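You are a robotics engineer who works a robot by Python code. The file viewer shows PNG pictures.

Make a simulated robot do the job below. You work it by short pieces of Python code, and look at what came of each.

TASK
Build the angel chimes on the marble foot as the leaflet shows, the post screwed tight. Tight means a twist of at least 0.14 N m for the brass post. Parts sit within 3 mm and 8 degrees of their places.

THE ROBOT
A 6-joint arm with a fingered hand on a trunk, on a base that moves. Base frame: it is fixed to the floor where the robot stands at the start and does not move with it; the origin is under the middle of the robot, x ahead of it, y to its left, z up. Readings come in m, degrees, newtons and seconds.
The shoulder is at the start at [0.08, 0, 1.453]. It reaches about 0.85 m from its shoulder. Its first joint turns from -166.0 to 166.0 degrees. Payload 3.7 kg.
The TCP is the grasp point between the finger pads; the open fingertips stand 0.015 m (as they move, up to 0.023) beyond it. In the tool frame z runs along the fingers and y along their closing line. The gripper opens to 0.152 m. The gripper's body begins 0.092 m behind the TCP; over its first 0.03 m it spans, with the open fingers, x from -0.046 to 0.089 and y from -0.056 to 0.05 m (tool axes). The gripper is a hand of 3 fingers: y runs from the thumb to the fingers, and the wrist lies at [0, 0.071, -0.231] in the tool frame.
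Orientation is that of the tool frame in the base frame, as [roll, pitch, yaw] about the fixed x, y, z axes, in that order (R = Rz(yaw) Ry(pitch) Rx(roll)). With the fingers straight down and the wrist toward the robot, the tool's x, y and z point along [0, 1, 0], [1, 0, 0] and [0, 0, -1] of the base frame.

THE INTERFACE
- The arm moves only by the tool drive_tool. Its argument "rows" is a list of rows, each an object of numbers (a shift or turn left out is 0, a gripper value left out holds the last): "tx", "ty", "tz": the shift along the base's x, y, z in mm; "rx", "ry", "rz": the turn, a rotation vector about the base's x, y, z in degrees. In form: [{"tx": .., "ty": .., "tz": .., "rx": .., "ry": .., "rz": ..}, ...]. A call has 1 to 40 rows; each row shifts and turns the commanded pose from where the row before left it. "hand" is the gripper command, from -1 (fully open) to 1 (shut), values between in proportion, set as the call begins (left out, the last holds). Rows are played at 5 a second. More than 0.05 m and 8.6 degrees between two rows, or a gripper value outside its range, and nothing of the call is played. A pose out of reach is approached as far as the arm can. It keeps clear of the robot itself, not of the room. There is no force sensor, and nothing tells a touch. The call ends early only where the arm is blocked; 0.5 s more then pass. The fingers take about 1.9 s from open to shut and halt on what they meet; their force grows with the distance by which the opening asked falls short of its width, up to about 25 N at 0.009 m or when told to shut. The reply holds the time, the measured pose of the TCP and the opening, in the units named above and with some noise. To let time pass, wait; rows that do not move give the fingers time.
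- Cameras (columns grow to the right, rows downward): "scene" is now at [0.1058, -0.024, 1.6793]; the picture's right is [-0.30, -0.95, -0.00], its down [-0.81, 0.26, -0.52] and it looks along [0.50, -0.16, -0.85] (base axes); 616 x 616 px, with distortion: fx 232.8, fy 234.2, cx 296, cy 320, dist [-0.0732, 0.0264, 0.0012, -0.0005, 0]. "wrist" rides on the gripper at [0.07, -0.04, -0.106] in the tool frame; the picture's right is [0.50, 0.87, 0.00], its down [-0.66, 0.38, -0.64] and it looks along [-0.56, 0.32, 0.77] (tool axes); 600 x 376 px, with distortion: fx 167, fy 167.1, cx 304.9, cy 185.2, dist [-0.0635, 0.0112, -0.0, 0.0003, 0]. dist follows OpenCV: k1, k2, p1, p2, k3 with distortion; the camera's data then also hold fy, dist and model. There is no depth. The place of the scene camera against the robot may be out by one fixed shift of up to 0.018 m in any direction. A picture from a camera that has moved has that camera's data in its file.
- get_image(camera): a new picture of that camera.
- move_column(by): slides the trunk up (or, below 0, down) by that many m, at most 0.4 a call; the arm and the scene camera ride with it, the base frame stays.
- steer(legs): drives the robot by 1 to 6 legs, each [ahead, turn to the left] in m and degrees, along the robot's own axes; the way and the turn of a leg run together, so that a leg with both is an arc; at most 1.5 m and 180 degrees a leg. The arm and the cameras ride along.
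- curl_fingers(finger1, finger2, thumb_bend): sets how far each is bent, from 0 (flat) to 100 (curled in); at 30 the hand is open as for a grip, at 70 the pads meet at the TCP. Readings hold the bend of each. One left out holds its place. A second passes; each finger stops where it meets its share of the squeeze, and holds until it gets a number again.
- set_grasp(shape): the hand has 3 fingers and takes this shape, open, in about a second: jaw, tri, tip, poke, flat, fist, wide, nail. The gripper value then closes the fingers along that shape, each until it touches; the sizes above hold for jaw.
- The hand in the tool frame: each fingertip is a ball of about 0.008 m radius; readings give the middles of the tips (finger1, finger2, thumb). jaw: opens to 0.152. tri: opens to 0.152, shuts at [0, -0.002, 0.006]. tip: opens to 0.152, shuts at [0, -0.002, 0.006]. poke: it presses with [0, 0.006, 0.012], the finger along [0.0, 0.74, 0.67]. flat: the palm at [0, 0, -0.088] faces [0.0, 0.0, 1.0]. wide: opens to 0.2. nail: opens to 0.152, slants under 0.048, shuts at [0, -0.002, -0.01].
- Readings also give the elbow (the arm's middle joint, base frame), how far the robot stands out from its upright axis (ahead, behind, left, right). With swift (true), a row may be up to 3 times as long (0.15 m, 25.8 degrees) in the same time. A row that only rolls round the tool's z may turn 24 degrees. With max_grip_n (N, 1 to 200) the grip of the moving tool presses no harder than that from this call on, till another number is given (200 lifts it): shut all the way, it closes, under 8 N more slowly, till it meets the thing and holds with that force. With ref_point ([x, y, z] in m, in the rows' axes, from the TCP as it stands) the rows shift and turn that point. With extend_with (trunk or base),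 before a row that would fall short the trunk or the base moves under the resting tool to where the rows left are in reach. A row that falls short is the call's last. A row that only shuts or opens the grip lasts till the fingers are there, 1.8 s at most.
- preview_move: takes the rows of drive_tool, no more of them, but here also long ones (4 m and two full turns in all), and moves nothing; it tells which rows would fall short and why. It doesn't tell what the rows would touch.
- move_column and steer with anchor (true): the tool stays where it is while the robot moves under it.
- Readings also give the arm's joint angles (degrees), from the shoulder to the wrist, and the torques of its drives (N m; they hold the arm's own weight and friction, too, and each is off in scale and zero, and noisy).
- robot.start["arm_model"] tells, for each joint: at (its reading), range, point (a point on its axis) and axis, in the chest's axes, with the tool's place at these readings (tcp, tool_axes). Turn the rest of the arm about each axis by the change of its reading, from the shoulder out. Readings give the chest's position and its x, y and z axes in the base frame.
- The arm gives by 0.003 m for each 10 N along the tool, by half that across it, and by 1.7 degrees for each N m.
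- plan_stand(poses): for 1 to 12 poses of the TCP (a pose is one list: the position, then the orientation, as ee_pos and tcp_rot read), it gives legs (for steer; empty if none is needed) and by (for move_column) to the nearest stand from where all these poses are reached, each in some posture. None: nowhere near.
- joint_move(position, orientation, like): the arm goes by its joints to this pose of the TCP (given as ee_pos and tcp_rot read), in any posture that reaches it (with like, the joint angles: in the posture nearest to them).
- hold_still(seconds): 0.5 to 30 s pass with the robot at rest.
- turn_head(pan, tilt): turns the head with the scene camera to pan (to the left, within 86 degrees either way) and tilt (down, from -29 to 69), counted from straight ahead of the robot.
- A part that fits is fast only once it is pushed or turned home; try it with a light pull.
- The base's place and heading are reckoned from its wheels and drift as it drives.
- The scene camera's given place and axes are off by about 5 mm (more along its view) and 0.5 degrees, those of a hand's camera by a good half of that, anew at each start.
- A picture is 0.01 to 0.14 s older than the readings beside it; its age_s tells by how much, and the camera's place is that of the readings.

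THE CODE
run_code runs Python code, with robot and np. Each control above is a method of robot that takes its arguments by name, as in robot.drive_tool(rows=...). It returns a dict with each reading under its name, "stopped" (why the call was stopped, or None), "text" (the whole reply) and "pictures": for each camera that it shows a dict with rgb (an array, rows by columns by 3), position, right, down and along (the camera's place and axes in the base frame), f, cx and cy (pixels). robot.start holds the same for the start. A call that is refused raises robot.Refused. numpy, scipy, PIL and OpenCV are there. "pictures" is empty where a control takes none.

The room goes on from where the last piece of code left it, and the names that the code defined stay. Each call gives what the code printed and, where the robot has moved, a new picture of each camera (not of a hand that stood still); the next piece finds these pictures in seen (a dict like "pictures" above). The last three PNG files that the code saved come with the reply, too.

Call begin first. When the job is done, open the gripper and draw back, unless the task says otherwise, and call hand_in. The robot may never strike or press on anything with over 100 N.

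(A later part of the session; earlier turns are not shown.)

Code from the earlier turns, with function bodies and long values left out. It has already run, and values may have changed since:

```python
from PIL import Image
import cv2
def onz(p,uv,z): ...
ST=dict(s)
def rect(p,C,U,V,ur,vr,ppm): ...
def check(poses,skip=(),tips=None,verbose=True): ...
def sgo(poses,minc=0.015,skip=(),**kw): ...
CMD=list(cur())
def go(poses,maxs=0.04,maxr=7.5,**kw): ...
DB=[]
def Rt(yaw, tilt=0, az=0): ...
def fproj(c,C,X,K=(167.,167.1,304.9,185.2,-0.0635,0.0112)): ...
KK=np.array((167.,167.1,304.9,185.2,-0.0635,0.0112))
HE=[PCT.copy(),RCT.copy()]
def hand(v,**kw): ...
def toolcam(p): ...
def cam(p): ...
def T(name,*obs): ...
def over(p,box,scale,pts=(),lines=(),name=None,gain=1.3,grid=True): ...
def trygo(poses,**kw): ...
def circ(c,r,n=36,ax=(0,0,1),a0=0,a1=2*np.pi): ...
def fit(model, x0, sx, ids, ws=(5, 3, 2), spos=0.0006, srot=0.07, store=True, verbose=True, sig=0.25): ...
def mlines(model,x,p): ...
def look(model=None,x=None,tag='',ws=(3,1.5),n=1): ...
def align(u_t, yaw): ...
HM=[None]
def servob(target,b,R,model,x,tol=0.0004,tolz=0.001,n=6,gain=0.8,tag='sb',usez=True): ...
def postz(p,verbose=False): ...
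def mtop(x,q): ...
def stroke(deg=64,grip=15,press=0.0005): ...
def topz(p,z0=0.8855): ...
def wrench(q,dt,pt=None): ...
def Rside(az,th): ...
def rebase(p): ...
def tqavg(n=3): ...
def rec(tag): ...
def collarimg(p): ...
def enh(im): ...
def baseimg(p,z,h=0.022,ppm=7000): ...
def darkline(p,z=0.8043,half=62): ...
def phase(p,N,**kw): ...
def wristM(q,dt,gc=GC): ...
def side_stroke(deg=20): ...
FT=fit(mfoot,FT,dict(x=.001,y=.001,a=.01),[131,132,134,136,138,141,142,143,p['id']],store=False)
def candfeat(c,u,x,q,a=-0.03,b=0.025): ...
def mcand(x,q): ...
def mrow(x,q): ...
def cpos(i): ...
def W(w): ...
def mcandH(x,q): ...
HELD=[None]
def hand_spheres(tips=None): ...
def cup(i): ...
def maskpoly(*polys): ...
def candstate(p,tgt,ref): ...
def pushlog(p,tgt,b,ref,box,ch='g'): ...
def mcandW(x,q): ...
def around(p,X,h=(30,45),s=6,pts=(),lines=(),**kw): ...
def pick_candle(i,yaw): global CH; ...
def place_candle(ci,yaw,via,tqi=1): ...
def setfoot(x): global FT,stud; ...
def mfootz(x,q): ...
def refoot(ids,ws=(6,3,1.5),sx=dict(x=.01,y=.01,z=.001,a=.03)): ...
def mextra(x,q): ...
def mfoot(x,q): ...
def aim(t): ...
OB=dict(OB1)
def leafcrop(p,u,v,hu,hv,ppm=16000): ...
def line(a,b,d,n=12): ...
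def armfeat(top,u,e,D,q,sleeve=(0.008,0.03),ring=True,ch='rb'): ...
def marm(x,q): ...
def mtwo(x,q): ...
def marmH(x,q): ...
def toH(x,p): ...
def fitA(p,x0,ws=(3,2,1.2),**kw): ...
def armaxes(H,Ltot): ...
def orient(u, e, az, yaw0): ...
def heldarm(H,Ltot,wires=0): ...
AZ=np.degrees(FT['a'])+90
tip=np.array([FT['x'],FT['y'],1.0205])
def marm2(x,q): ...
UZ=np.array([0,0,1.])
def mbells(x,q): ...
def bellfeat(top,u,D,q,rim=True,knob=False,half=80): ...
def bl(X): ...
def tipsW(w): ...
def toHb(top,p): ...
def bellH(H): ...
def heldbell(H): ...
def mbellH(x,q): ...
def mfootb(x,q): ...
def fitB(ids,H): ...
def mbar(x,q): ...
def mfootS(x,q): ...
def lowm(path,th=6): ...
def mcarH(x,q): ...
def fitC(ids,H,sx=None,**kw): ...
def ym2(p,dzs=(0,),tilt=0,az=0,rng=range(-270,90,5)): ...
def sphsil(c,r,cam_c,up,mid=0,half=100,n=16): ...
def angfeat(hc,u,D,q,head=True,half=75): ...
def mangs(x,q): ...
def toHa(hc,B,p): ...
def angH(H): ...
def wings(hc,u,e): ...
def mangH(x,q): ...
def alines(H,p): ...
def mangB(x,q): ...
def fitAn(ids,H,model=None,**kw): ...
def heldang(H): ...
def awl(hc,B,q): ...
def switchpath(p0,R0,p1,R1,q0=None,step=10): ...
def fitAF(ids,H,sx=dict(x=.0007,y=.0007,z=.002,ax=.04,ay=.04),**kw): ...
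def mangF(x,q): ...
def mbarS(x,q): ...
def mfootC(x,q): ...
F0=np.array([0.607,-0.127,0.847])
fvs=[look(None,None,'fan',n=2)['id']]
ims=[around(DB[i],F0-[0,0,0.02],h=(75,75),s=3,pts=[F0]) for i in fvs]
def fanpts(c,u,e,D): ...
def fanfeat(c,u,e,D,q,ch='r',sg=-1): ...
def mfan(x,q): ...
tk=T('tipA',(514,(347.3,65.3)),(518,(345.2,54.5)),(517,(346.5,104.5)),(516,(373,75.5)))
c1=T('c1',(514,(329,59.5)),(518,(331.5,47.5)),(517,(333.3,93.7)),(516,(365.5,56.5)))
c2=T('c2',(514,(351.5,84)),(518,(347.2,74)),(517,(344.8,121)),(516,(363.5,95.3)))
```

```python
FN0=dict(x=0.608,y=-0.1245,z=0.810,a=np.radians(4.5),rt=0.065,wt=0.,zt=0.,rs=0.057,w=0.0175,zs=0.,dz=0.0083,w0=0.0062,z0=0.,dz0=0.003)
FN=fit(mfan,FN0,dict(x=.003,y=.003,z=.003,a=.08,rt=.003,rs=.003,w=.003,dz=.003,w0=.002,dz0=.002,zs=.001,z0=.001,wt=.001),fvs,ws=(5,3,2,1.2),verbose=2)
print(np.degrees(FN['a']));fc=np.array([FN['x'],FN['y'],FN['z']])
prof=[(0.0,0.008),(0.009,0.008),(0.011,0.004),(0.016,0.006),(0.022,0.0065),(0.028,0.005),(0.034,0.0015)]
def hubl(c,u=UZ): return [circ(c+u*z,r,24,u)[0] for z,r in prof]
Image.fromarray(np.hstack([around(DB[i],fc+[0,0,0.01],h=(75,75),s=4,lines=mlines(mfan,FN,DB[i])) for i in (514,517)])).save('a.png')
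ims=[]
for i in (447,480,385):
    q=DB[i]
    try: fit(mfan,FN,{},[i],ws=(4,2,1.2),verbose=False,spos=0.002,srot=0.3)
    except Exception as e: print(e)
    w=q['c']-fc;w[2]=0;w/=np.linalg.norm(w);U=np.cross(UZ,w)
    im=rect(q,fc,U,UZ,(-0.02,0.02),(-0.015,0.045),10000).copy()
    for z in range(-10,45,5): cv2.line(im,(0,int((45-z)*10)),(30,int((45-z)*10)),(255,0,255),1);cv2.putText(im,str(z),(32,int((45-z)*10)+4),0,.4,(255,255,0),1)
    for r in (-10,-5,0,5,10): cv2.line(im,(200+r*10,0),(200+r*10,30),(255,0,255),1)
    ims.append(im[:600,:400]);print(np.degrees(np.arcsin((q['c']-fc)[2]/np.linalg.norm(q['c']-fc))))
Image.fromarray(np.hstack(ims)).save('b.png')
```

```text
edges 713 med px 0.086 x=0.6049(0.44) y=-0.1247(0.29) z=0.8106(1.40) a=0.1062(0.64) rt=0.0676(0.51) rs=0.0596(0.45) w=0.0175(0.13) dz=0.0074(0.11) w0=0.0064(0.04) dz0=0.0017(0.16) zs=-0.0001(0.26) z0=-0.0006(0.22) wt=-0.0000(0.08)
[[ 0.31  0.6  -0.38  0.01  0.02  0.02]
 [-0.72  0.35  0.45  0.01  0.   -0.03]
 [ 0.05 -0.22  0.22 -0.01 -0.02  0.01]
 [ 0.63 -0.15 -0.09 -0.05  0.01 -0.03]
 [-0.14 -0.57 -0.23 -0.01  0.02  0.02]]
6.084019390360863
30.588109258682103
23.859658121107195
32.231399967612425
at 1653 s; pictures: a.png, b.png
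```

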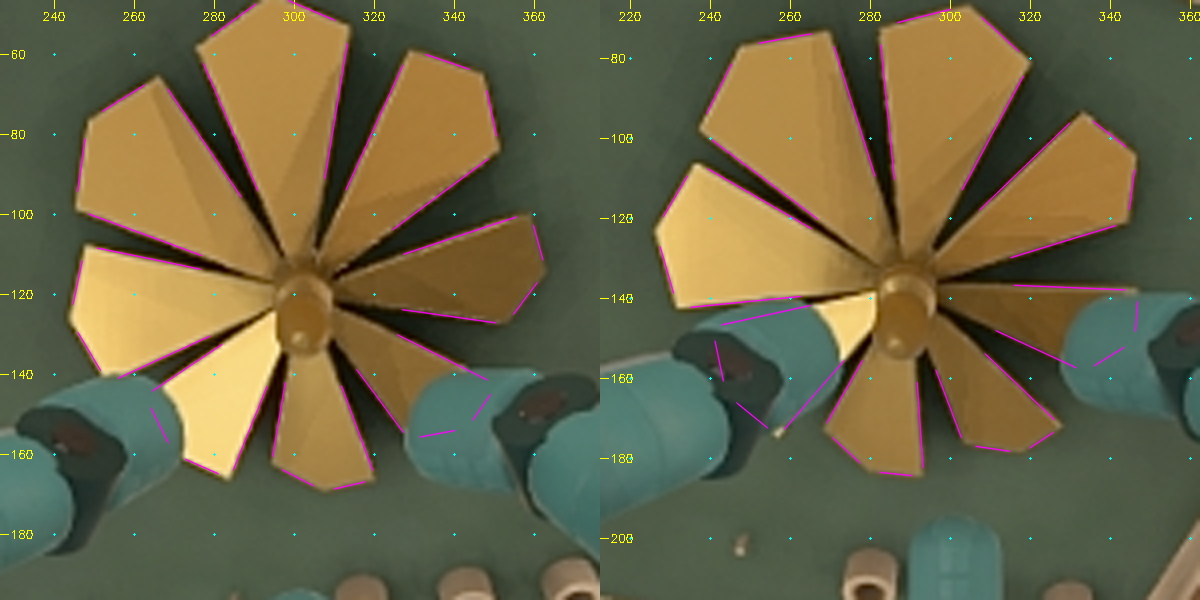

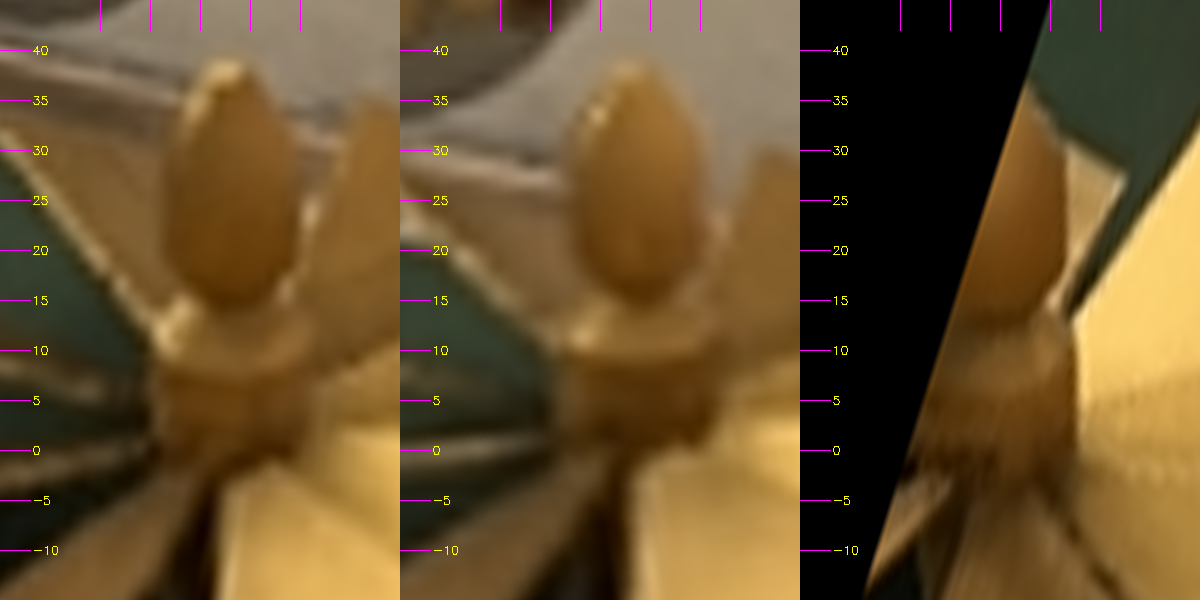

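```python
more=[435,436,439,440,386,297,298,441,442,476]
for i in fvs+more: DB[i].pop('dv',None)
FN=fit(mfan,dict(FN,x=0.607,z=0.812,rt=0.0665,rs=0.0587),dict(x=.003,y=.003,z=.003,a=.08,rt=.003,rs=.003,w=.003,dz=.003,w0=.002,dz0=.002,z0=.001),fvs+more,ws=(3,2,1.2),verbose=2,spos=0.0009)
print(np.degrees(FN['a']));fc=np.array([FN['x'],FN['y'],FN['z']])
ims=[]
for i in (447,441,480):
    q=DB[i];w=q['c']-fc;w[2]=0;w/=np.linalg.norm(w);U=np.cross(UZ,w)
    im=rect(q,fc,U,UZ,(-0.02,0.02),(-0.015,0.045),10000).copy()
    for z in range(-10,45,5): cv2.line(im,(0,int((45-z)*10)),(30,int((45-z)*10)),(255,0,255),1);cv2.putText(im,str(z),(32,int((45-z)*10)+4),0,.4,(255,255,0),1)
    for r in (-10,-5,0,5,10): cv2.line(im,(200+r*10,0),(200+r*10,30),(255,0,255),1)
    ims.append(im[:600,:400])
Image.fromarray(np.hstack(ims)).save('b.png')
```

```text
edges 1458 med px 0.104 x=0.6047(0.26) y=-0.1249(0.26) z=0.8097(0.39) a=0.1070(0.46) rt=0.0681(0.13) rs=0.0600(0.12) w=0.0176(0.04) dz=0.0075(0.04) w0=0.0064(0.03) dz0=0.0021(0.06) z0=-0.0004(0.08)
[[ 0.51  0.36 -0.04  0.01  0.01  0.06]
 [-0.7  -0.02  0.73  0.01 -0.01  0.01]
 [ 0.04 -0.36  0.51  0.   -0.03  0.05]
 [ 0.94 -0.3   0.13 -0.05  0.01 -0.01]
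 [-0.18 -0.56  0.17 -0.    0.01  0.06]
 [-0.96 -0.29 -0.14 -0.01  0.05  0.  ]
 [ 0.17 -0.36  0.41 -0.03  0.03 -0.02]
 [-0.14  0.09  0.22 -0.05  0.09 -0.03]
 [ 0.23 -0.22 -1.03  0.01  0.04 -0.  ]
 [-0.4  -0.74  0.48 -0.02  0.02 -0.09]
 [-0.52  0.33  0.13 -0.02 -0.01  0.01]
 [ 0.69  0.45 -0.93 -0.    0.02  0.01]
 [-0.18  1.11  0.35  0.02  0.01  0.01]
 [ 0.47 -0.03 -0.58 -0.    0.04 -0.03]
 [ 0.24  0.56 -0.21 -0.01  0.06 -0.02]]
6.129282230972319
at 1653 s; pictures: b.png
```

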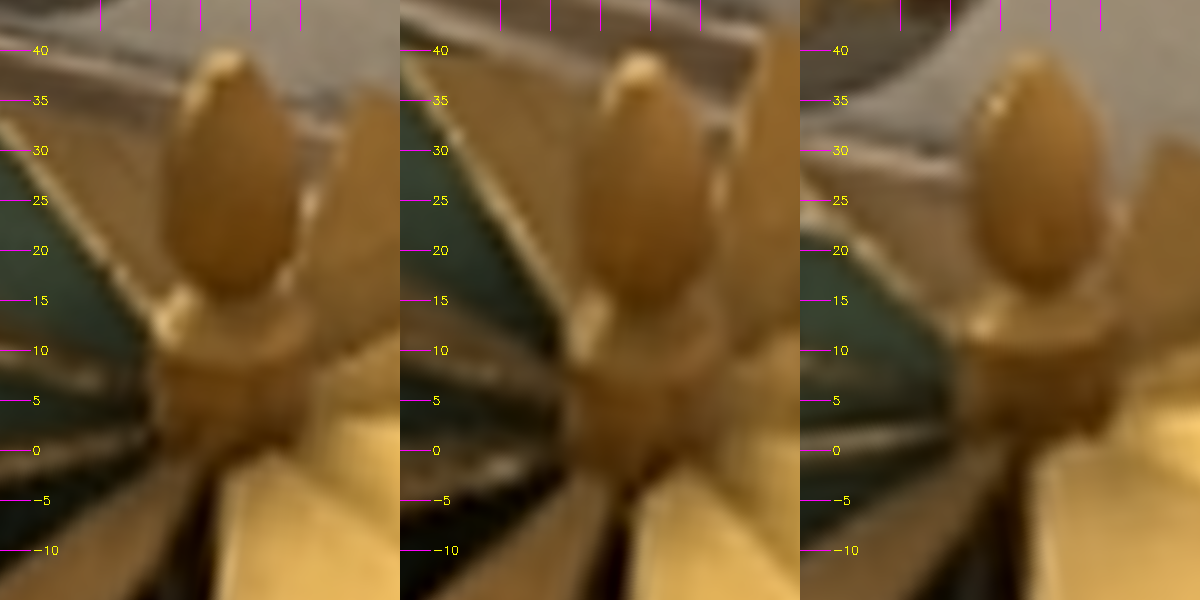

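```python
ims=[]
for i in (447,441,480):
    q=DB[i];w=q['c']-fc;w[2]=0;w/=np.linalg.norm(w);U=np.cross(UZ,w)
    im=rect(cam(q),fc,U,UZ,(-0.02,0.02),(-0.015,0.045),10000).copy()
    for z in range(-10,45,5): cv2.line(im,(0,int((45-z)*10)),(30,int((45-z)*10)),(255,0,255),1);cv2.putText(im,str(z),(32,int((45-z)*10)+4),0,.4,(255,255,0),1)
    for r in (-10,-5,0,5,10): cv2.line(im,(200+r*10,0),(200+r*10,30),(255,0,255),1)
    ims.append(im[:600,:400])
Image.fromarray(np.hstack(ims)).save('b.png')
```

```text
at 1653 s; pictures: b.png
```

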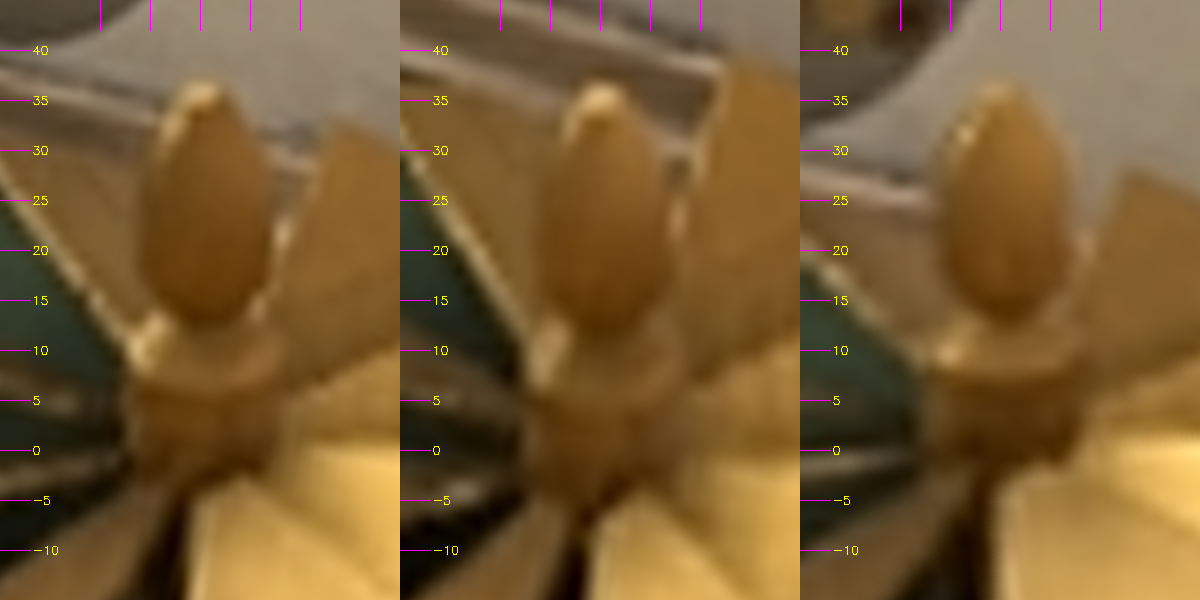

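```python
OB['fan']=(fc[0],fc[1],0.068,0.819);OB['fknob']=(fc[0],fc[1],0.008,0.846)
hand(W(0.029))
Rg=Rt(-10);KC=np.array([0.0001,0.0002,0.005]);gp=fc+[0,0,0.0215]
sgo([(np.array([0.60,-0.12,0.895]),Rt(-15)),(gp-Rg@KC+[0,0,0.04],Rg)],minc=0.006)
p=servob(gp+[0,0,0.04],KC,Rg,mfan,FN,n=1,tol=0.001,tolz=0.002)
go([(CMD[0]+[0,0,-0.037],CMD[1])],maxs=0.007)
p=servob(gp,KC,Rg,mfan,FN,n=4,tol=0.0005,tolz=0.0007,gain=0.6)
def toHf(p):
    t=p['Rt'].T@(fc-p['t']);u=p['Rt'].T@UZ;e=p['Rt'].T@[np.cos(FN['a']),np.sin(FN['a']),0]
    return dict(FN,x=t[0],y=t[1],z=t[2],ax=u[0]/-u[2],ay=u[1]/-u[2],a=np.arctan2(e[1],e[0]))
def mfanH(x,q):
    t,u,e=angH(x);return fanfeat(q['t']+q['R']@t,q['R']@u,q['R']@e,x,q,ch=x.get('ch','r'),sg=x.get('sg',-1))
FH0=toHf(p);print(angH(FH0))
over(p,(220,70,390,230),6,lines=mlines(mfan,FN,p),name='a.png');
```

```text
clear 0.018 fknob margin 19.1 jump 4.3 q_end [-15.  21.   0.  93.  34. -90. 130.]
519 sb ee [ 0.6033 -0.124   0.8766] err mm [-1.3  0.7  0.4] deg [0.02 0.1  0.3 ] chest [ 0.1328 -0.3544  1.3387]
   off mm [ 1.62 -1.44 -0.43] deg [-0.02 -0.08 -0.28]
520 sb ee [ 0.605  -0.1251  0.8756] err mm [-0.9  0.8 -0.2] deg [0.02 0.1  0.3 ] chest [ 0.1329 -0.3543  1.3387]
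   off mm [ 0.41 -0.57  0.18] deg [-0.02 -0.1  -0.28]
521 sb ee [ 0.6047 -0.1243  0.8393] err mm [-1.2  1.6  0.5] deg [0.02 0.1  0.3 ] chest [ 0.1329 -0.3544  1.3387]
   off mm [ 0.19 -0.64 -3.1 ] deg [ 0.01 -0.11 -0.33]
522 sb ee [ 0.605  -0.125   0.8372] err mm [-1.   1.2  0.2] deg [0.02 0.1  0.3 ] chest [ 0.1328 -0.3544  1.3387]
   off mm [ 0.23 -0.18 -0.89] deg [-0.02 -0.08 -0.31]
523 sb ee [ 0.6053 -0.1245  0.836 ] err mm [-0.8  1.9 -0.5] deg [0.02 0.1  0.3 ] chest [ 0.1328 -0.3544  1.3387]
   off mm [ 0.36 -0.81  0.25] deg [-0.01 -0.08 -0.32]
524 sb ee [ 0.6053 -0.1249  0.8358] err mm [-1.1  1.9 -0.8] deg [0.02 0.1  0.3 ] chest [ 0.1328 -0.3543  1.3387]
   off mm [ 0.35 -0.39  0.42] deg [-0.   -0.08 -0.3 ]
525 sb ee [ 0.6047 -0.1256  0.8363] err mm [-1.9  1.5 -0.6] deg [0.02 0.1  0.3 ] chest [ 0.1328 -0.3544  1.3387]
   off mm [ 0.33  0.44 -0.34] deg [-0.02 -0.09 -0.32]
(array([ 0.0004, -0.0003,  0.0268]), array([-0.0016, -0.0001, -1.    ]), array([ 0.9622, -0.2725, -0.0015]))
at 1663 s; pictures: scene, wrist, a.png
```

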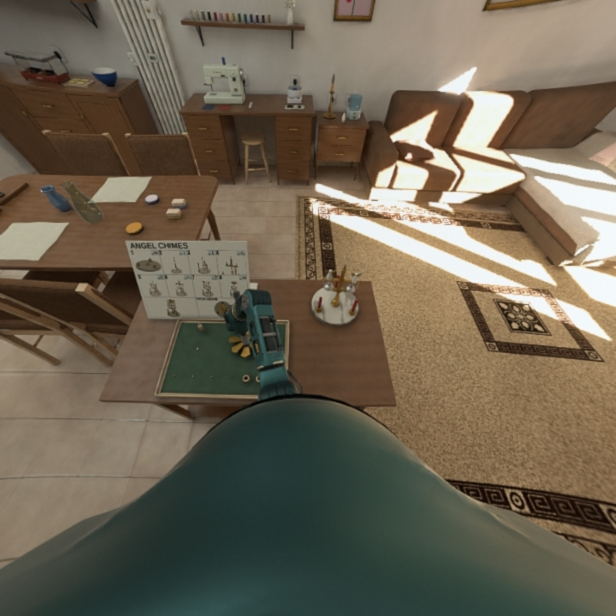

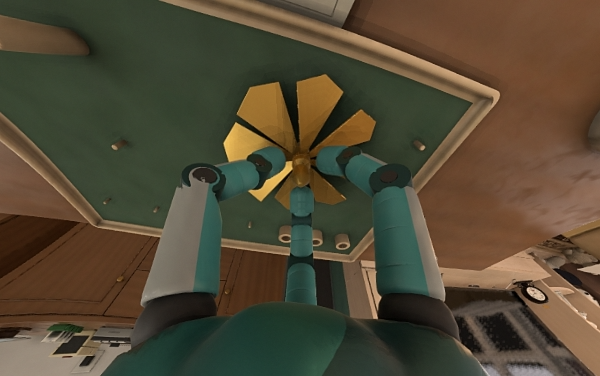

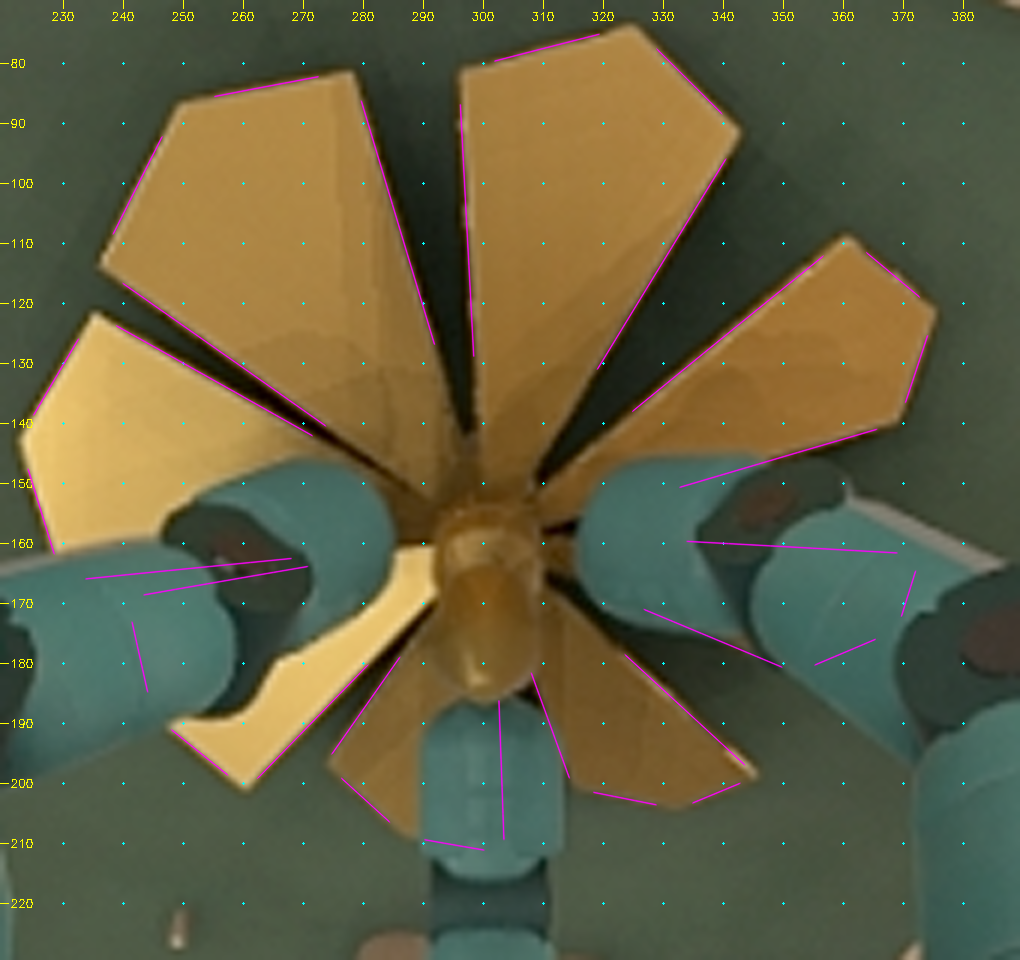

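```python
def fitF(ids,H,**kw):
    ms=[DB[i].pop('mask',None) for i in ids]
    try: return fit(mfanH,H,dict(x=.002,y=.002,z=.002,ax=.05,ay=.05,a=.05),ids,ws=kw.pop('ws',(3,2,1.2)),store=False,**kw)
    finally:
        for i,m in zip(ids,ms):
            if m is not None: DB[i]['mask']=m
hand(W(0.020));pa=look(None,None,'fan');print(ST['gripper_width'],ST['fingertips'])
hand(W(0.0095));pb=look(None,None,'fan');print(ST['gripper_width'],ST['fingertips'],pb['tq'])
FH=fitF([pb['id']],FH0);qs=[pb]
for dz in (0.004,0.006,0.008):
    go([(CMD[0]+[0,0,dz],CMD[1])],maxs=0.004);q=look(None,None,'fan');qs.append(q)
    H=fitF([q['id']],FH);print('   ',q['tq'],ST['gripper_width'])
    if H['z']-FH['z']>0.0025: break
Image.fromarray(np.hstack([over(q,(220,70,390,230),4,lines=mlines(mfanH,FH0,q),grid=False) for q in (qs[0],qs[-1])])).save('a.png')
```

```text
526 fan ee [ 0.6048 -0.1256  0.8363] err mm [-1.8  1.5 -0.6] deg [0.02 0.1  0.3 ] chest [ 0.1328 -0.3544  1.3387]
0.0213 [[0.0161, 0.0082, 0.0058], [-0.0156, 0.0096, 0.0061], [0.0, -0.0191, 0.0054]]
527 fan ee [ 0.6048 -0.1255  0.8361] err mm [-1.8  1.6 -0.8] deg [0.02 0.1  0.3 ] chest [ 0.1329 -0.3543  1.3387]
0.0133 [[0.0118, 0.0075, 0.0053], [-0.0113, 0.0075, 0.0055], [0.0007, -0.0115, 0.0052]] [ 0.25 16.97  0.4   5.82  0.56  0.42  0.  ]
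edges 95 med px 0.081 x=0.0000(0.05) y=0.0007(0.04) z=0.0257(0.09) ax=0.0132(1.99) ay=0.0108(2.01) a=-0.2652(1.00)
528 fan ee [ 0.6039 -0.1248  0.8403] err mm [-2.7  2.3 -0.6] deg [0.02 0.1  0.3 ] chest [ 0.1329 -0.3543  1.3387]
edges 94 med px 0.073 x=0.0003(0.05) y=0.0010(0.05) z=0.0258(0.09) ax=0.0052(2.00) ay=0.0015(1.95) a=-0.2649(1.05)
    [ 0.28 17.05  0.18  5.9   0.59  0.42  0.02] 0.0126
529 fan ee [ 0.6055 -0.1252  0.8456] err mm [-1.1  1.9 -1.3] deg [0.02 0.1  0.3 ] chest [ 0.1329 -0.3543  1.3387]
edges 94 med px 0.084 x=0.0002(0.05) y=0.0008(0.05) z=0.0257(0.09) ax=0.0111(2.05) ay=0.0091(2.02) a=-0.2645(1.04)
    [ 0.19 17.04  0.34  5.71  0.49  0.43  0.  ] 0.0126
530 fan ee [ 0.6046 -0.1243  0.8529] err mm [-2.   2.8 -2. ] deg [0.02 0.1  0.3 ] chest [ 0.1329 -0.3543  1.3387]
edges 94 med px 0.081 x=0.0003(0.05) y=0.0010(0.04) z=0.0257(0.09) ax=0.0054(2.01) ay=0.0014(1.96) a=-0.2650(1.02)
    [ 0.34 17.35  0.36  5.76  0.59  0.43  0.01] 0.0126
at 1670 s; pictures: scene, wrist, a.png
```

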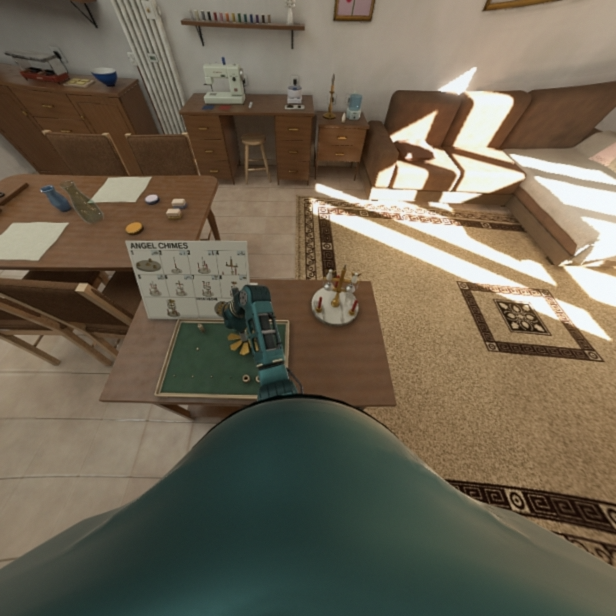

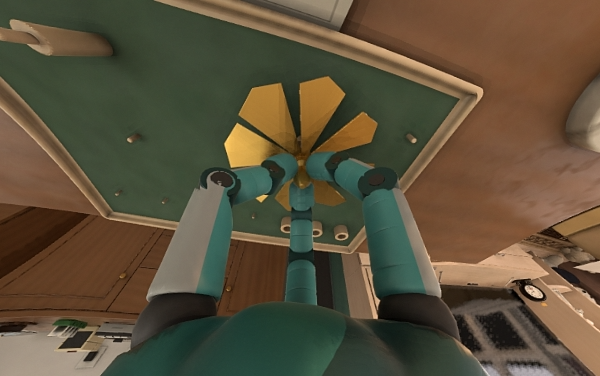

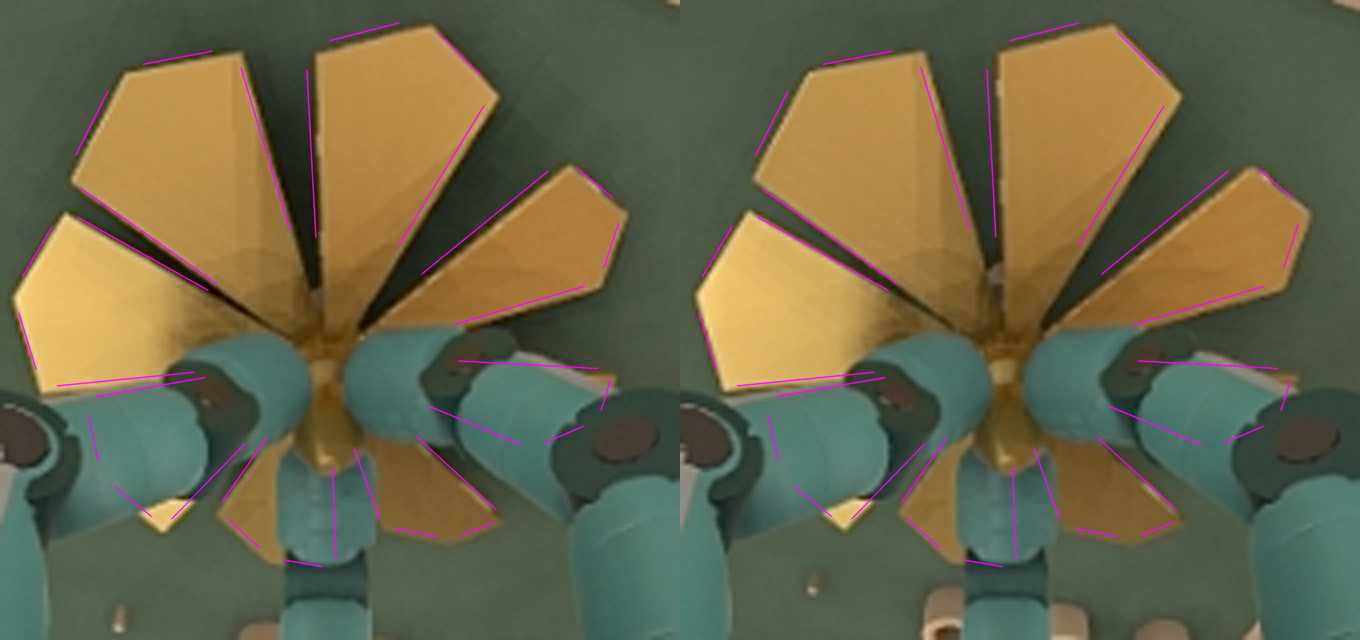

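```python
FH=fitF([q['id'] for q in qs[1:]],FH);t_t,u_t,e_t=angH(FH)
def heldfan(H):
    t,u,e=angH(H);n=np.cross(u,e);S=[np.r_[t-u*0.005,0.008]]
    for r,m in ((0.06,24),(0.043,16),(0.025,8)): S+=[np.r_[t+r*(np.cos(a)*e+np.sin(a)*n),0.009 if r>0.04 else 0.006] for a in np.linspace(0,2*np.pi,m,endpoint=False)]
    return S
HELD[0]=heldfan(FH);OB.pop('fan');OB.pop('fknob');OB['fstand']=(fc[0],fc[1],0.008,0.822)
go([(CMD[0]+[0,0,0.04],CMD[1])],maxs=0.008)
svs=[]
for tpp,R in (([0.55,-0.20,0.895],Rt(-20)),([0.61,-0.24,0.89],Rt(-40)),([0.57,-0.04,0.89],Rt(-20))):
    if trygo([(np.array(tpp),R)],minc=0.015): svs.append(look(None,None,'stand',n=2)['id'])
Image.fromarray(np.hstack([around(DB[i],np.r_[fc[:2],0.80],h=(25,25),s=8,pts=[np.r_[fc[:2],z] for z in (0.785,0.80,0.815)]) for i in svs])).save('a.png')
```

```text
edges 279 med px 0.142 x=0.0003(0.03) y=0.0010(0.03) z=0.0258(0.06) ax=0.0065(1.35) ay=0.0029(1.32) a=-0.2652(0.67)
clear 0.034 fstand margin 17.9 jump 2.5 q_end [ -7.   9.   0. 115.  33. -97. 137.]
531 stand ee [ 0.5491 -0.1954  0.8971] err mm [-0.9  4.6  2.1] deg [-0.13 -0.06 -0.  ] chest [ 0.1329 -0.3543  1.3387]
clear 0.044 fstand margin 18.8 jump 1.2 q_end [ -1.  14.   0. 108.  26. -89. 146.]
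532 stand ee [ 0.609  -0.2395  0.89  ] err mm [-1.   0.5  0. ] deg [-0.01  0.14  0.1 ] chest [ 0.1331 -0.3544  1.3387]
clear 0.031 fstand margin 21.8 jump 1.4 q_end [-29.  22.   0.  95.  22. -82. 150.]
533 stand ee [ 0.569  -0.0398  0.8906] err mm [-1.   0.2  0.6] deg [-0.22 -0.03  0.3 ] chest [ 0.1329 -0.3543  1.3387]
at 1677 s; pictures: scene, wrist, a.png
```

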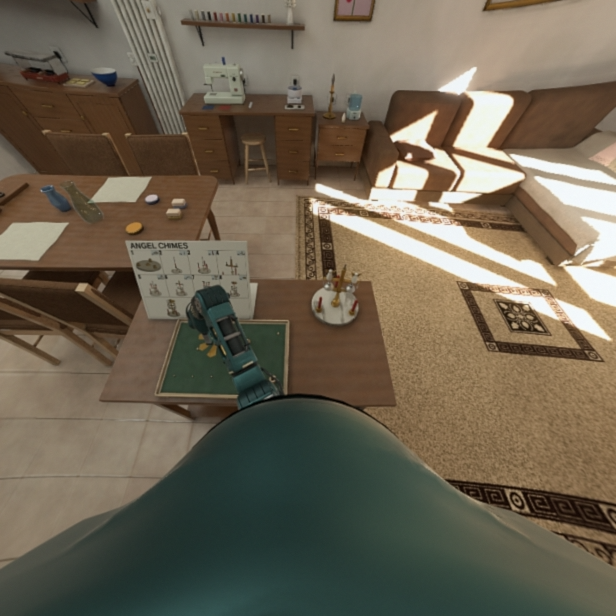

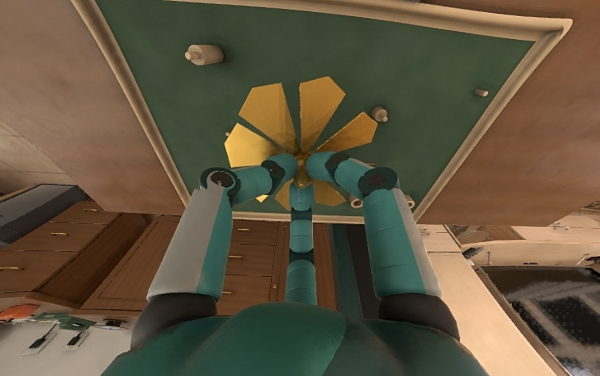

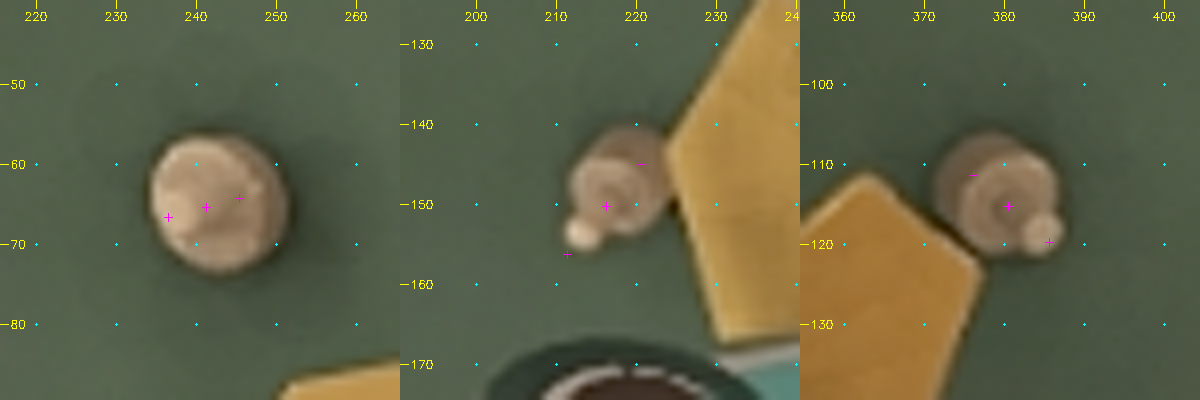

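```python
def fanmask(H,p):
    t,u,e=angH(H);m=np.full((376,600),255,np.uint8);q=dict(p);tc_=toolcam(p)
    for tp_,cs,ms,er,et in fanpts(t,u,e,H):
        poly=np.array([t,cs[0],tp_,cs[1]]);uv=fproj(HE[0],HE[1],poly,KK)[0]
        cv2.fillPoly(m,[np.round(uv).astype(np.int32)],0)
    return cv2.erode(m,np.ones((5,5),np.uint8))
HM[0]=fanmask(FH,DB[svs[-1]])
b_t=t_t-u_t*0.0117
R_=align(u_t,-60);w=R_@e_t;az=np.degrees(np.arctan2(w[1],w[0]));Y=-60+((AZ-90-az+22.5)%45-22.5);Rp=align(u_t,Y);print(az,Y)
tp=tip+[0,0,0.03]-Rp@b_t
path=[(np.array([0.58,-0.12,0.93]),Rt(-28,2,0)),(np.array([0.62,-0.24,1.0]),Rt(-42,5,0)),(np.array([0.68,-0.35,1.08]),Rt(-55,7,0)),(np.array([0.76,-0.42,1.095]),Rt(-59,2,0)),(tp,Rp)]
check(path);lowm(path,4)
sgo(path,minc=0.015)
p=servob(tip+[0,0,0.03],b_t,Rp,mfoot,FT,n=1,tol=0.001,tolz=0.002)
H=fitF([p['id']],dict(FH,ch='rb'))
over(p,(210,20,400,230),5,lines=mlines(mfanH,FH,p)+mlines(mfoot,FT,p),pts=[tip],name='a.png');
```

```text
-44.8038347674956 -58.78055957702993
clear 0.028 post margin 4.8 jump 4.8 q_end [ 21.  61.   0.  61.  27. -91. 144.]
clear 0.028 post margin 4.8 jump 4.8 q_end [ 21.  61.   0.  61.  27. -91. 144.]
534 sb ee [ 0.8117 -0.4348  1.0875] err mm [-1.8  3.5 -0.5] deg [-0.23  0.13  0.28] chest [ 0.133  -0.3545  1.3387]
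   off mm [ 2.39 -3.19  0.33] deg [ 0.29 -0.21 -0.27]
535 sb ee [ 0.8116 -0.4392  1.0878] err mm [-3.8  1.6 -0.4] deg [-0.23  0.13  0.28] chest [ 0.133  -0.3545  1.3387]
   off mm [1.91 0.38 0.48] deg [ 0.22 -0.2  -0.28]
edges 83 med px 0.117 x=0.0003(0.06) y=0.0006(0.05) z=0.0259(0.11) ax=0.0136(2.26) ay=0.0166(2.35) a=-0.2652(1.13)
at 1684 s; pictures: scene, wrist, a.png
```

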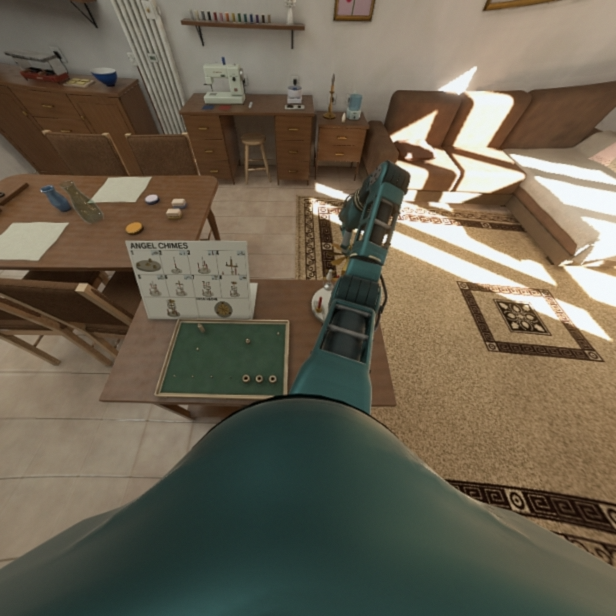

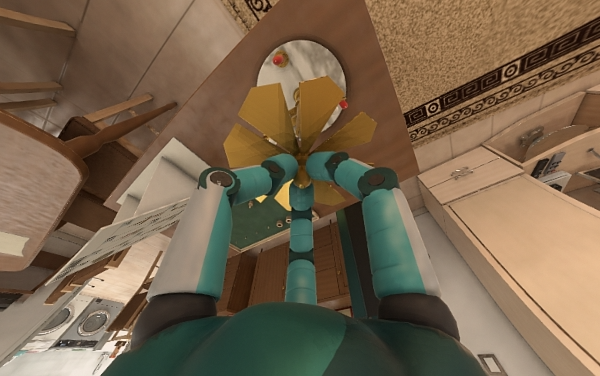

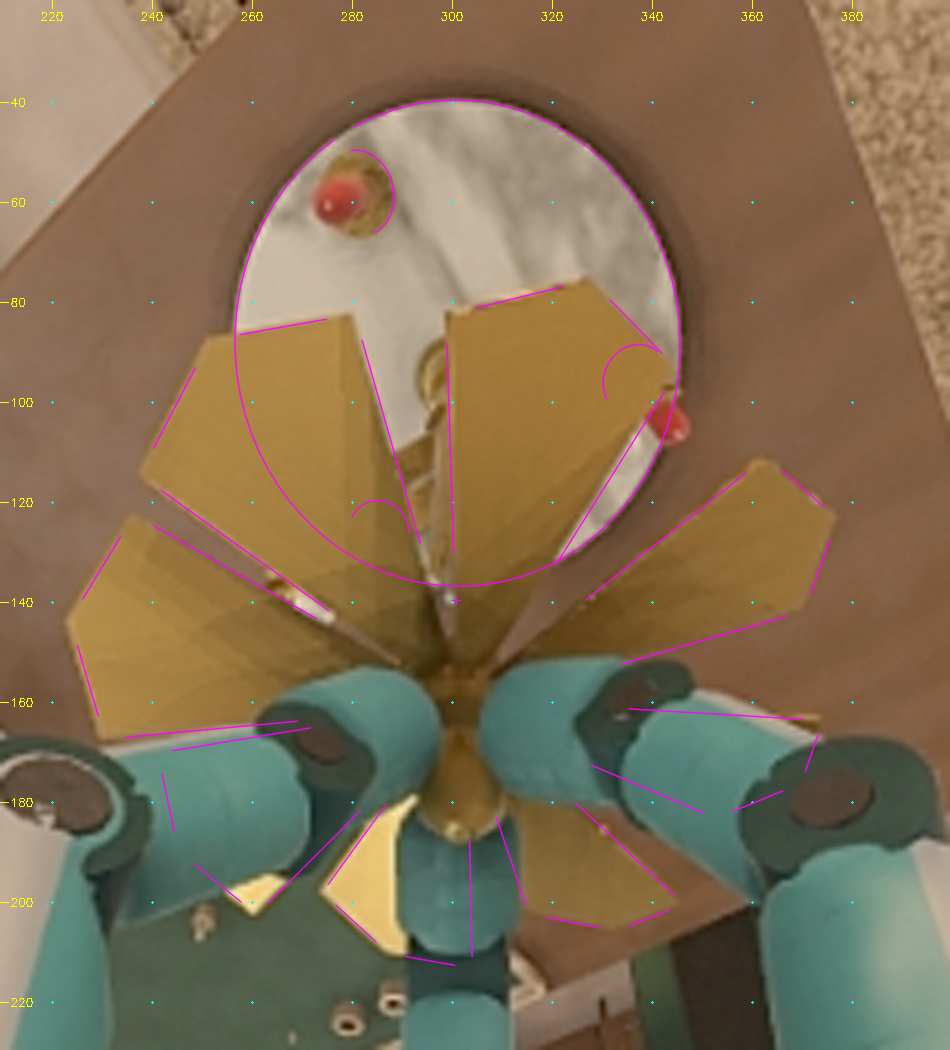

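```python
FH=fitF([534,535],dict(FH,ch='rb'));t_t,u_t,e_t=angH(FH);b_t=t_t-u_t*0.0117;print(b_t)
Rn=align(u_t,Y);dR=Rn@p['Rt'].T;Rp=Rn
go([(CMD[0]+(tip+[0,0,0.009]-Rn@b_t-p['t']),dR@CMD[1])],maxs=0.008)
p=servob(tip+[0,0,0.004],b_t,Rp,mfoot,FT,n=5,tol=0.0004,tolz=0.0015,gain=0.65)
t0=p['tq'].copy()
def fanlog(p):
    H=fitF([p['id']],FH,verbose=False);t,u,e=angH(H);w=p['t']+p['Rt']@(t-u*0.0117);uw=p['Rt']@u;ew=p['Rt']@e
    print('   depth',((w-tip)*1e3).round(2),'in hand',((t-t_t)*1e3).round(2),'lean',np.degrees(uw[:2]).round(2),'az',round((np.degrees(np.arctan2(ew[1],ew[0]))+22.5)%45-22.5,1),'tq',p['tq'][[0,1,3,4,5]]);return t-t_t,w
for k in range(6):
    go([(CMD[0]+[0,0,-0.0018],CMD[1])])
    p=look(mfoot,FT,'ins');d,w=fanlog(p)
    if p['tq'][1]<t0[1]-1.6 or np.abs(d).max()>0.0012: break
over(p,(210,20,400,230),4,lines=mlines(mfanH,FH,p),name='a.png');
```

```text
edges 169 med px 0.132 x=0.0003(0.04) y=0.0006(0.04) z=0.0259(0.08) ax=0.0123(1.64) ay=0.0180(1.71) a=-0.2647(0.81)
[0.0002 0.0004 0.0376]
536 sb ee [ 0.8153 -0.4386  1.065 ] err mm [-1.8  1.9 -2.8] deg [-0.06  0.14  0.35] chest [ 0.133  -0.3544  1.3387]
   off mm [-1.26  0.15 -3.2 ] deg [-0.12 -0.01 -0.03]
537 sb ee [ 0.8148 -0.4381  1.0648] err mm [-1.4  2.3 -0.9] deg [-0.06  0.14  0.35] chest [ 0.133  -0.3544  1.3387]
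   off mm [-0.9  -0.42 -2.35] deg [-0.12  0.03 -0.07]
538 sb ee [ 0.8136 -0.437   1.0632] err mm [-2.1  3.6 -1. ] deg [-0.06  0.14  0.35] chest [ 0.133  -0.3545  1.3387]
   off mm [-0.24 -0.2  -0.56] deg [-0.09  0.05 -0.06]
539 ins ee [ 0.8142 -0.4382  1.0611] err mm [-1.5  2.4 -1.3] deg [-0.06  0.14  0.35] chest [ 0.133  -0.3545  1.3387]
   depth [-0.09 -0.51  2.93] in hand [ 0.01  0.09 -0.09] lean [0.13 0.59] az 1.4 tq [ 0.35 27.43  5.81  0.41  0.56]
540 ins ee [ 0.8142 -0.4382  1.0589] err mm [-1.5  2.4 -1.7] deg [-0.06  0.14  0.35] chest [ 0.133  -0.3545  1.3387]
   depth [ 0.06 -0.43  1.02] in hand [-0.11  0.15 -0.15] lean [0.56 0.1 ] az 1.5 tq [ 0.42 26.86  5.68  0.39  0.55]
541 ins ee [ 0.8141 -0.4392  1.0564] err mm [-1.6  1.4 -2.4] deg [-0.06  0.14  0.35] chest [ 0.133  -0.3545  1.3387]
   depth [-0.03 -0.36 -0.72] in hand [-0.13  0.16 -0.15] lean [0.58 0.06] az 1.5 tq [ 0.35 26.58  5.78  0.41  0.54]
542 ins ee [ 0.8141 -0.4383  1.0559] err mm [-1.6  2.3 -1.1] deg [-0.01  0.06  0.35] chest [ 0.133  -0.3545  1.3387]
   depth [-0.24 -0.52 -2.06] in hand [-0.14  0.04 -0.2 ] lean [ 0.29 -0.06] az 1.4 tq [ 0.37 26.92  5.68  0.39  0.52]
543 ins ee [ 0.8129 -0.4397  1.0542] err mm [-2.8  0.9 -1. ] deg [-0.01  0.06  0.35] chest [ 0.133  -0.3544  1.3387]
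   depth [-0.47 -0.57 -3.55] in hand [-0.26 -0.04 -0.11] lean [ 0.16 -0.66] az 1.4 tq [ 0.54 26.75  5.71  0.31  0.53]
544 ins ee [ 0.8144 -0.4394  1.0524] err mm [-1.3  1.2 -1. ] deg [-0.01  0.06  0.35] chest [ 0.133  -0.3544  1.3387]
   depth [-0.23 -0.46 -6.04] in hand [-0.3  -0.14  0.04] lean [-0.14 -0.71] az 1.4 tq [ 0.63 27.45  5.81  0.25  0.6 ]
at 1695 s; pictures: scene, wrist, a.png
```

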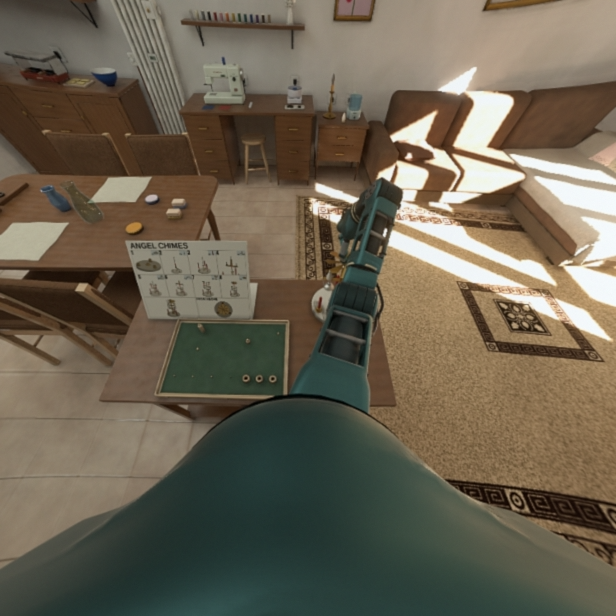

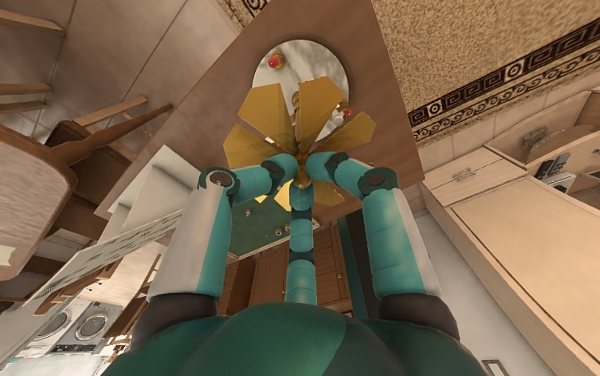

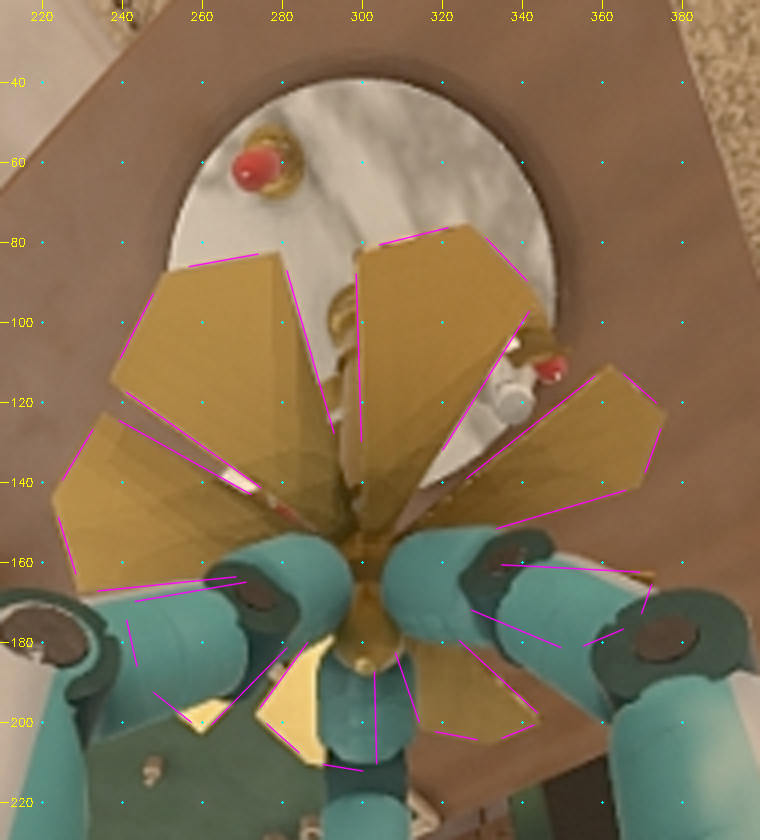

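```python
go([(CMD[0]+[0.0002,0.0005,0],CMD[1])])
for k in range(12):
    go([(CMD[0]+[0,0,-0.0015],CMD[1])])
    p=look(mfoot,FT,'ins');d,w=fanlog(p)
    if p['tq'][1]<t0[1]-2.0 or np.abs(d).max()>0.0012 or w[2]<0.9975: break
over(p,(210,20,400,230),4,lines=mlines(mfanH,FH,p),name='a.png');
```

```text
545 ins ee [ 0.8135 -0.438   1.0523] err mm [-2.4  2.1  0.4] deg [-0.01  0.06  0.35] chest [ 0.133  -0.3545  1.3387]
   depth [-0.38 -0.42 -6.4 ] in hand [-0.03  0.11  0.04] lean [0.32 0.61] az 1.5 tq [ 0.52 26.92  5.72  0.33  0.53]
546 ins ee [ 0.8138 -0.4385  1.0503] err mm [-2.1  1.6 -0.1] deg [-0.01  0.06  0.35] chest [ 0.133  -0.3543  1.3387]
   depth [-0.45 -0.38 -8.32] in hand [-0.51 -0.02  0.17] lean [ 0.41 -0.63] az 1.4 tq [ 0.65 27.18  5.72  0.26  0.55]
547 ins ee [ 0.8133 -0.439   1.048 ] err mm [-2.6  1.1 -0.9] deg [-0.01  0.06  0.35] chest [ 0.133  -0.3544  1.3387]
   depth [-0.55 -0.61 -9.97] in hand [-0.71  0.17  0.13] lean [ 0.93 -0.75] az 1.3 tq [ 0.79 27.13  5.82  0.26  0.59]
548 ins ee [ 0.814  -0.4395  1.0472] err mm [-1.9  0.6 -0.2] deg [-0.01  0.06  0.35] chest [ 0.133  -0.3543  1.3387]
   depth [ -0.55  -0.62 -10.78] in hand [-0.66 -0.01  0.18] lean [ 0.46 -0.93] az 1.3 tq [ 0.75 27.04  5.66  0.18  0.54]
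549 ins ee [ 0.8136 -0.4384  1.0487] err mm [-2.3  1.7  2.8] deg [-0.06  0.14  0.35] chest [ 0.1329 -0.3544  1.3387]
   depth [ -0.12  -0.05 -10.74] in hand [-0.29  0.24  0.25] lean [0.45 0.3 ] az 1.4 tq [ 0.57 26.89  5.82  0.36  0.6 ]
550 ins ee [ 0.8138 -0.4393  1.0443] err mm [-2.1  0.8 -0.1] deg [-0.06  0.14  0.35] chest [ 0.1329 -0.3544  1.3387]
   depth [ -0.42  -0.41 -13.92] in hand [-0.75  0.39  0.04] lean [ 1.38 -0.73] az 1.3 tq [ 0.53 27.06  5.98  0.29  0.63]
551 ins ee [ 0.814  -0.4393  1.044 ] err mm [-1.9  0.8  1.1] deg [-0.01  0.06  0.35] chest [ 0.1329 -0.3543  1.3387]
   depth [ -0.46  -0.28 -15.29] in hand [-0.75  0.43  0.17] lean [ 1.36 -0.55] az 1.2 tq [ 0.64 26.83  5.87  0.23  0.63]
552 ins ee [ 0.8147 -0.4392  1.0419] err mm [-1.2  0.9  0.5] deg [-0.06  0.14  0.35] chest [ 0.133  -0.3544  1.3387]
   depth [ -0.04  -0.26 -15.97] in hand [-0.62  0.04 -0.18] lean [ 0.5 -0.9] az 1.3 tq [ 0.6  27.09  5.82  0.28  0.58]
553 ins ee [ 0.8133 -0.4397  1.0416] err mm [-2.6  0.4  1.7] deg [-0.13 -0.13  0.35] chest [ 0.1309 -0.3536  1.3403]
   depth [ -0.68  -0.2  -16.68] in hand [-0.71  0.12 -0.16] lean [ 0.43 -0.51] az 1.3 tq [ 0.71 24.18  4.67  0.06  0.29]
at 1706 s; pictures: scene, wrist, a.png
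```

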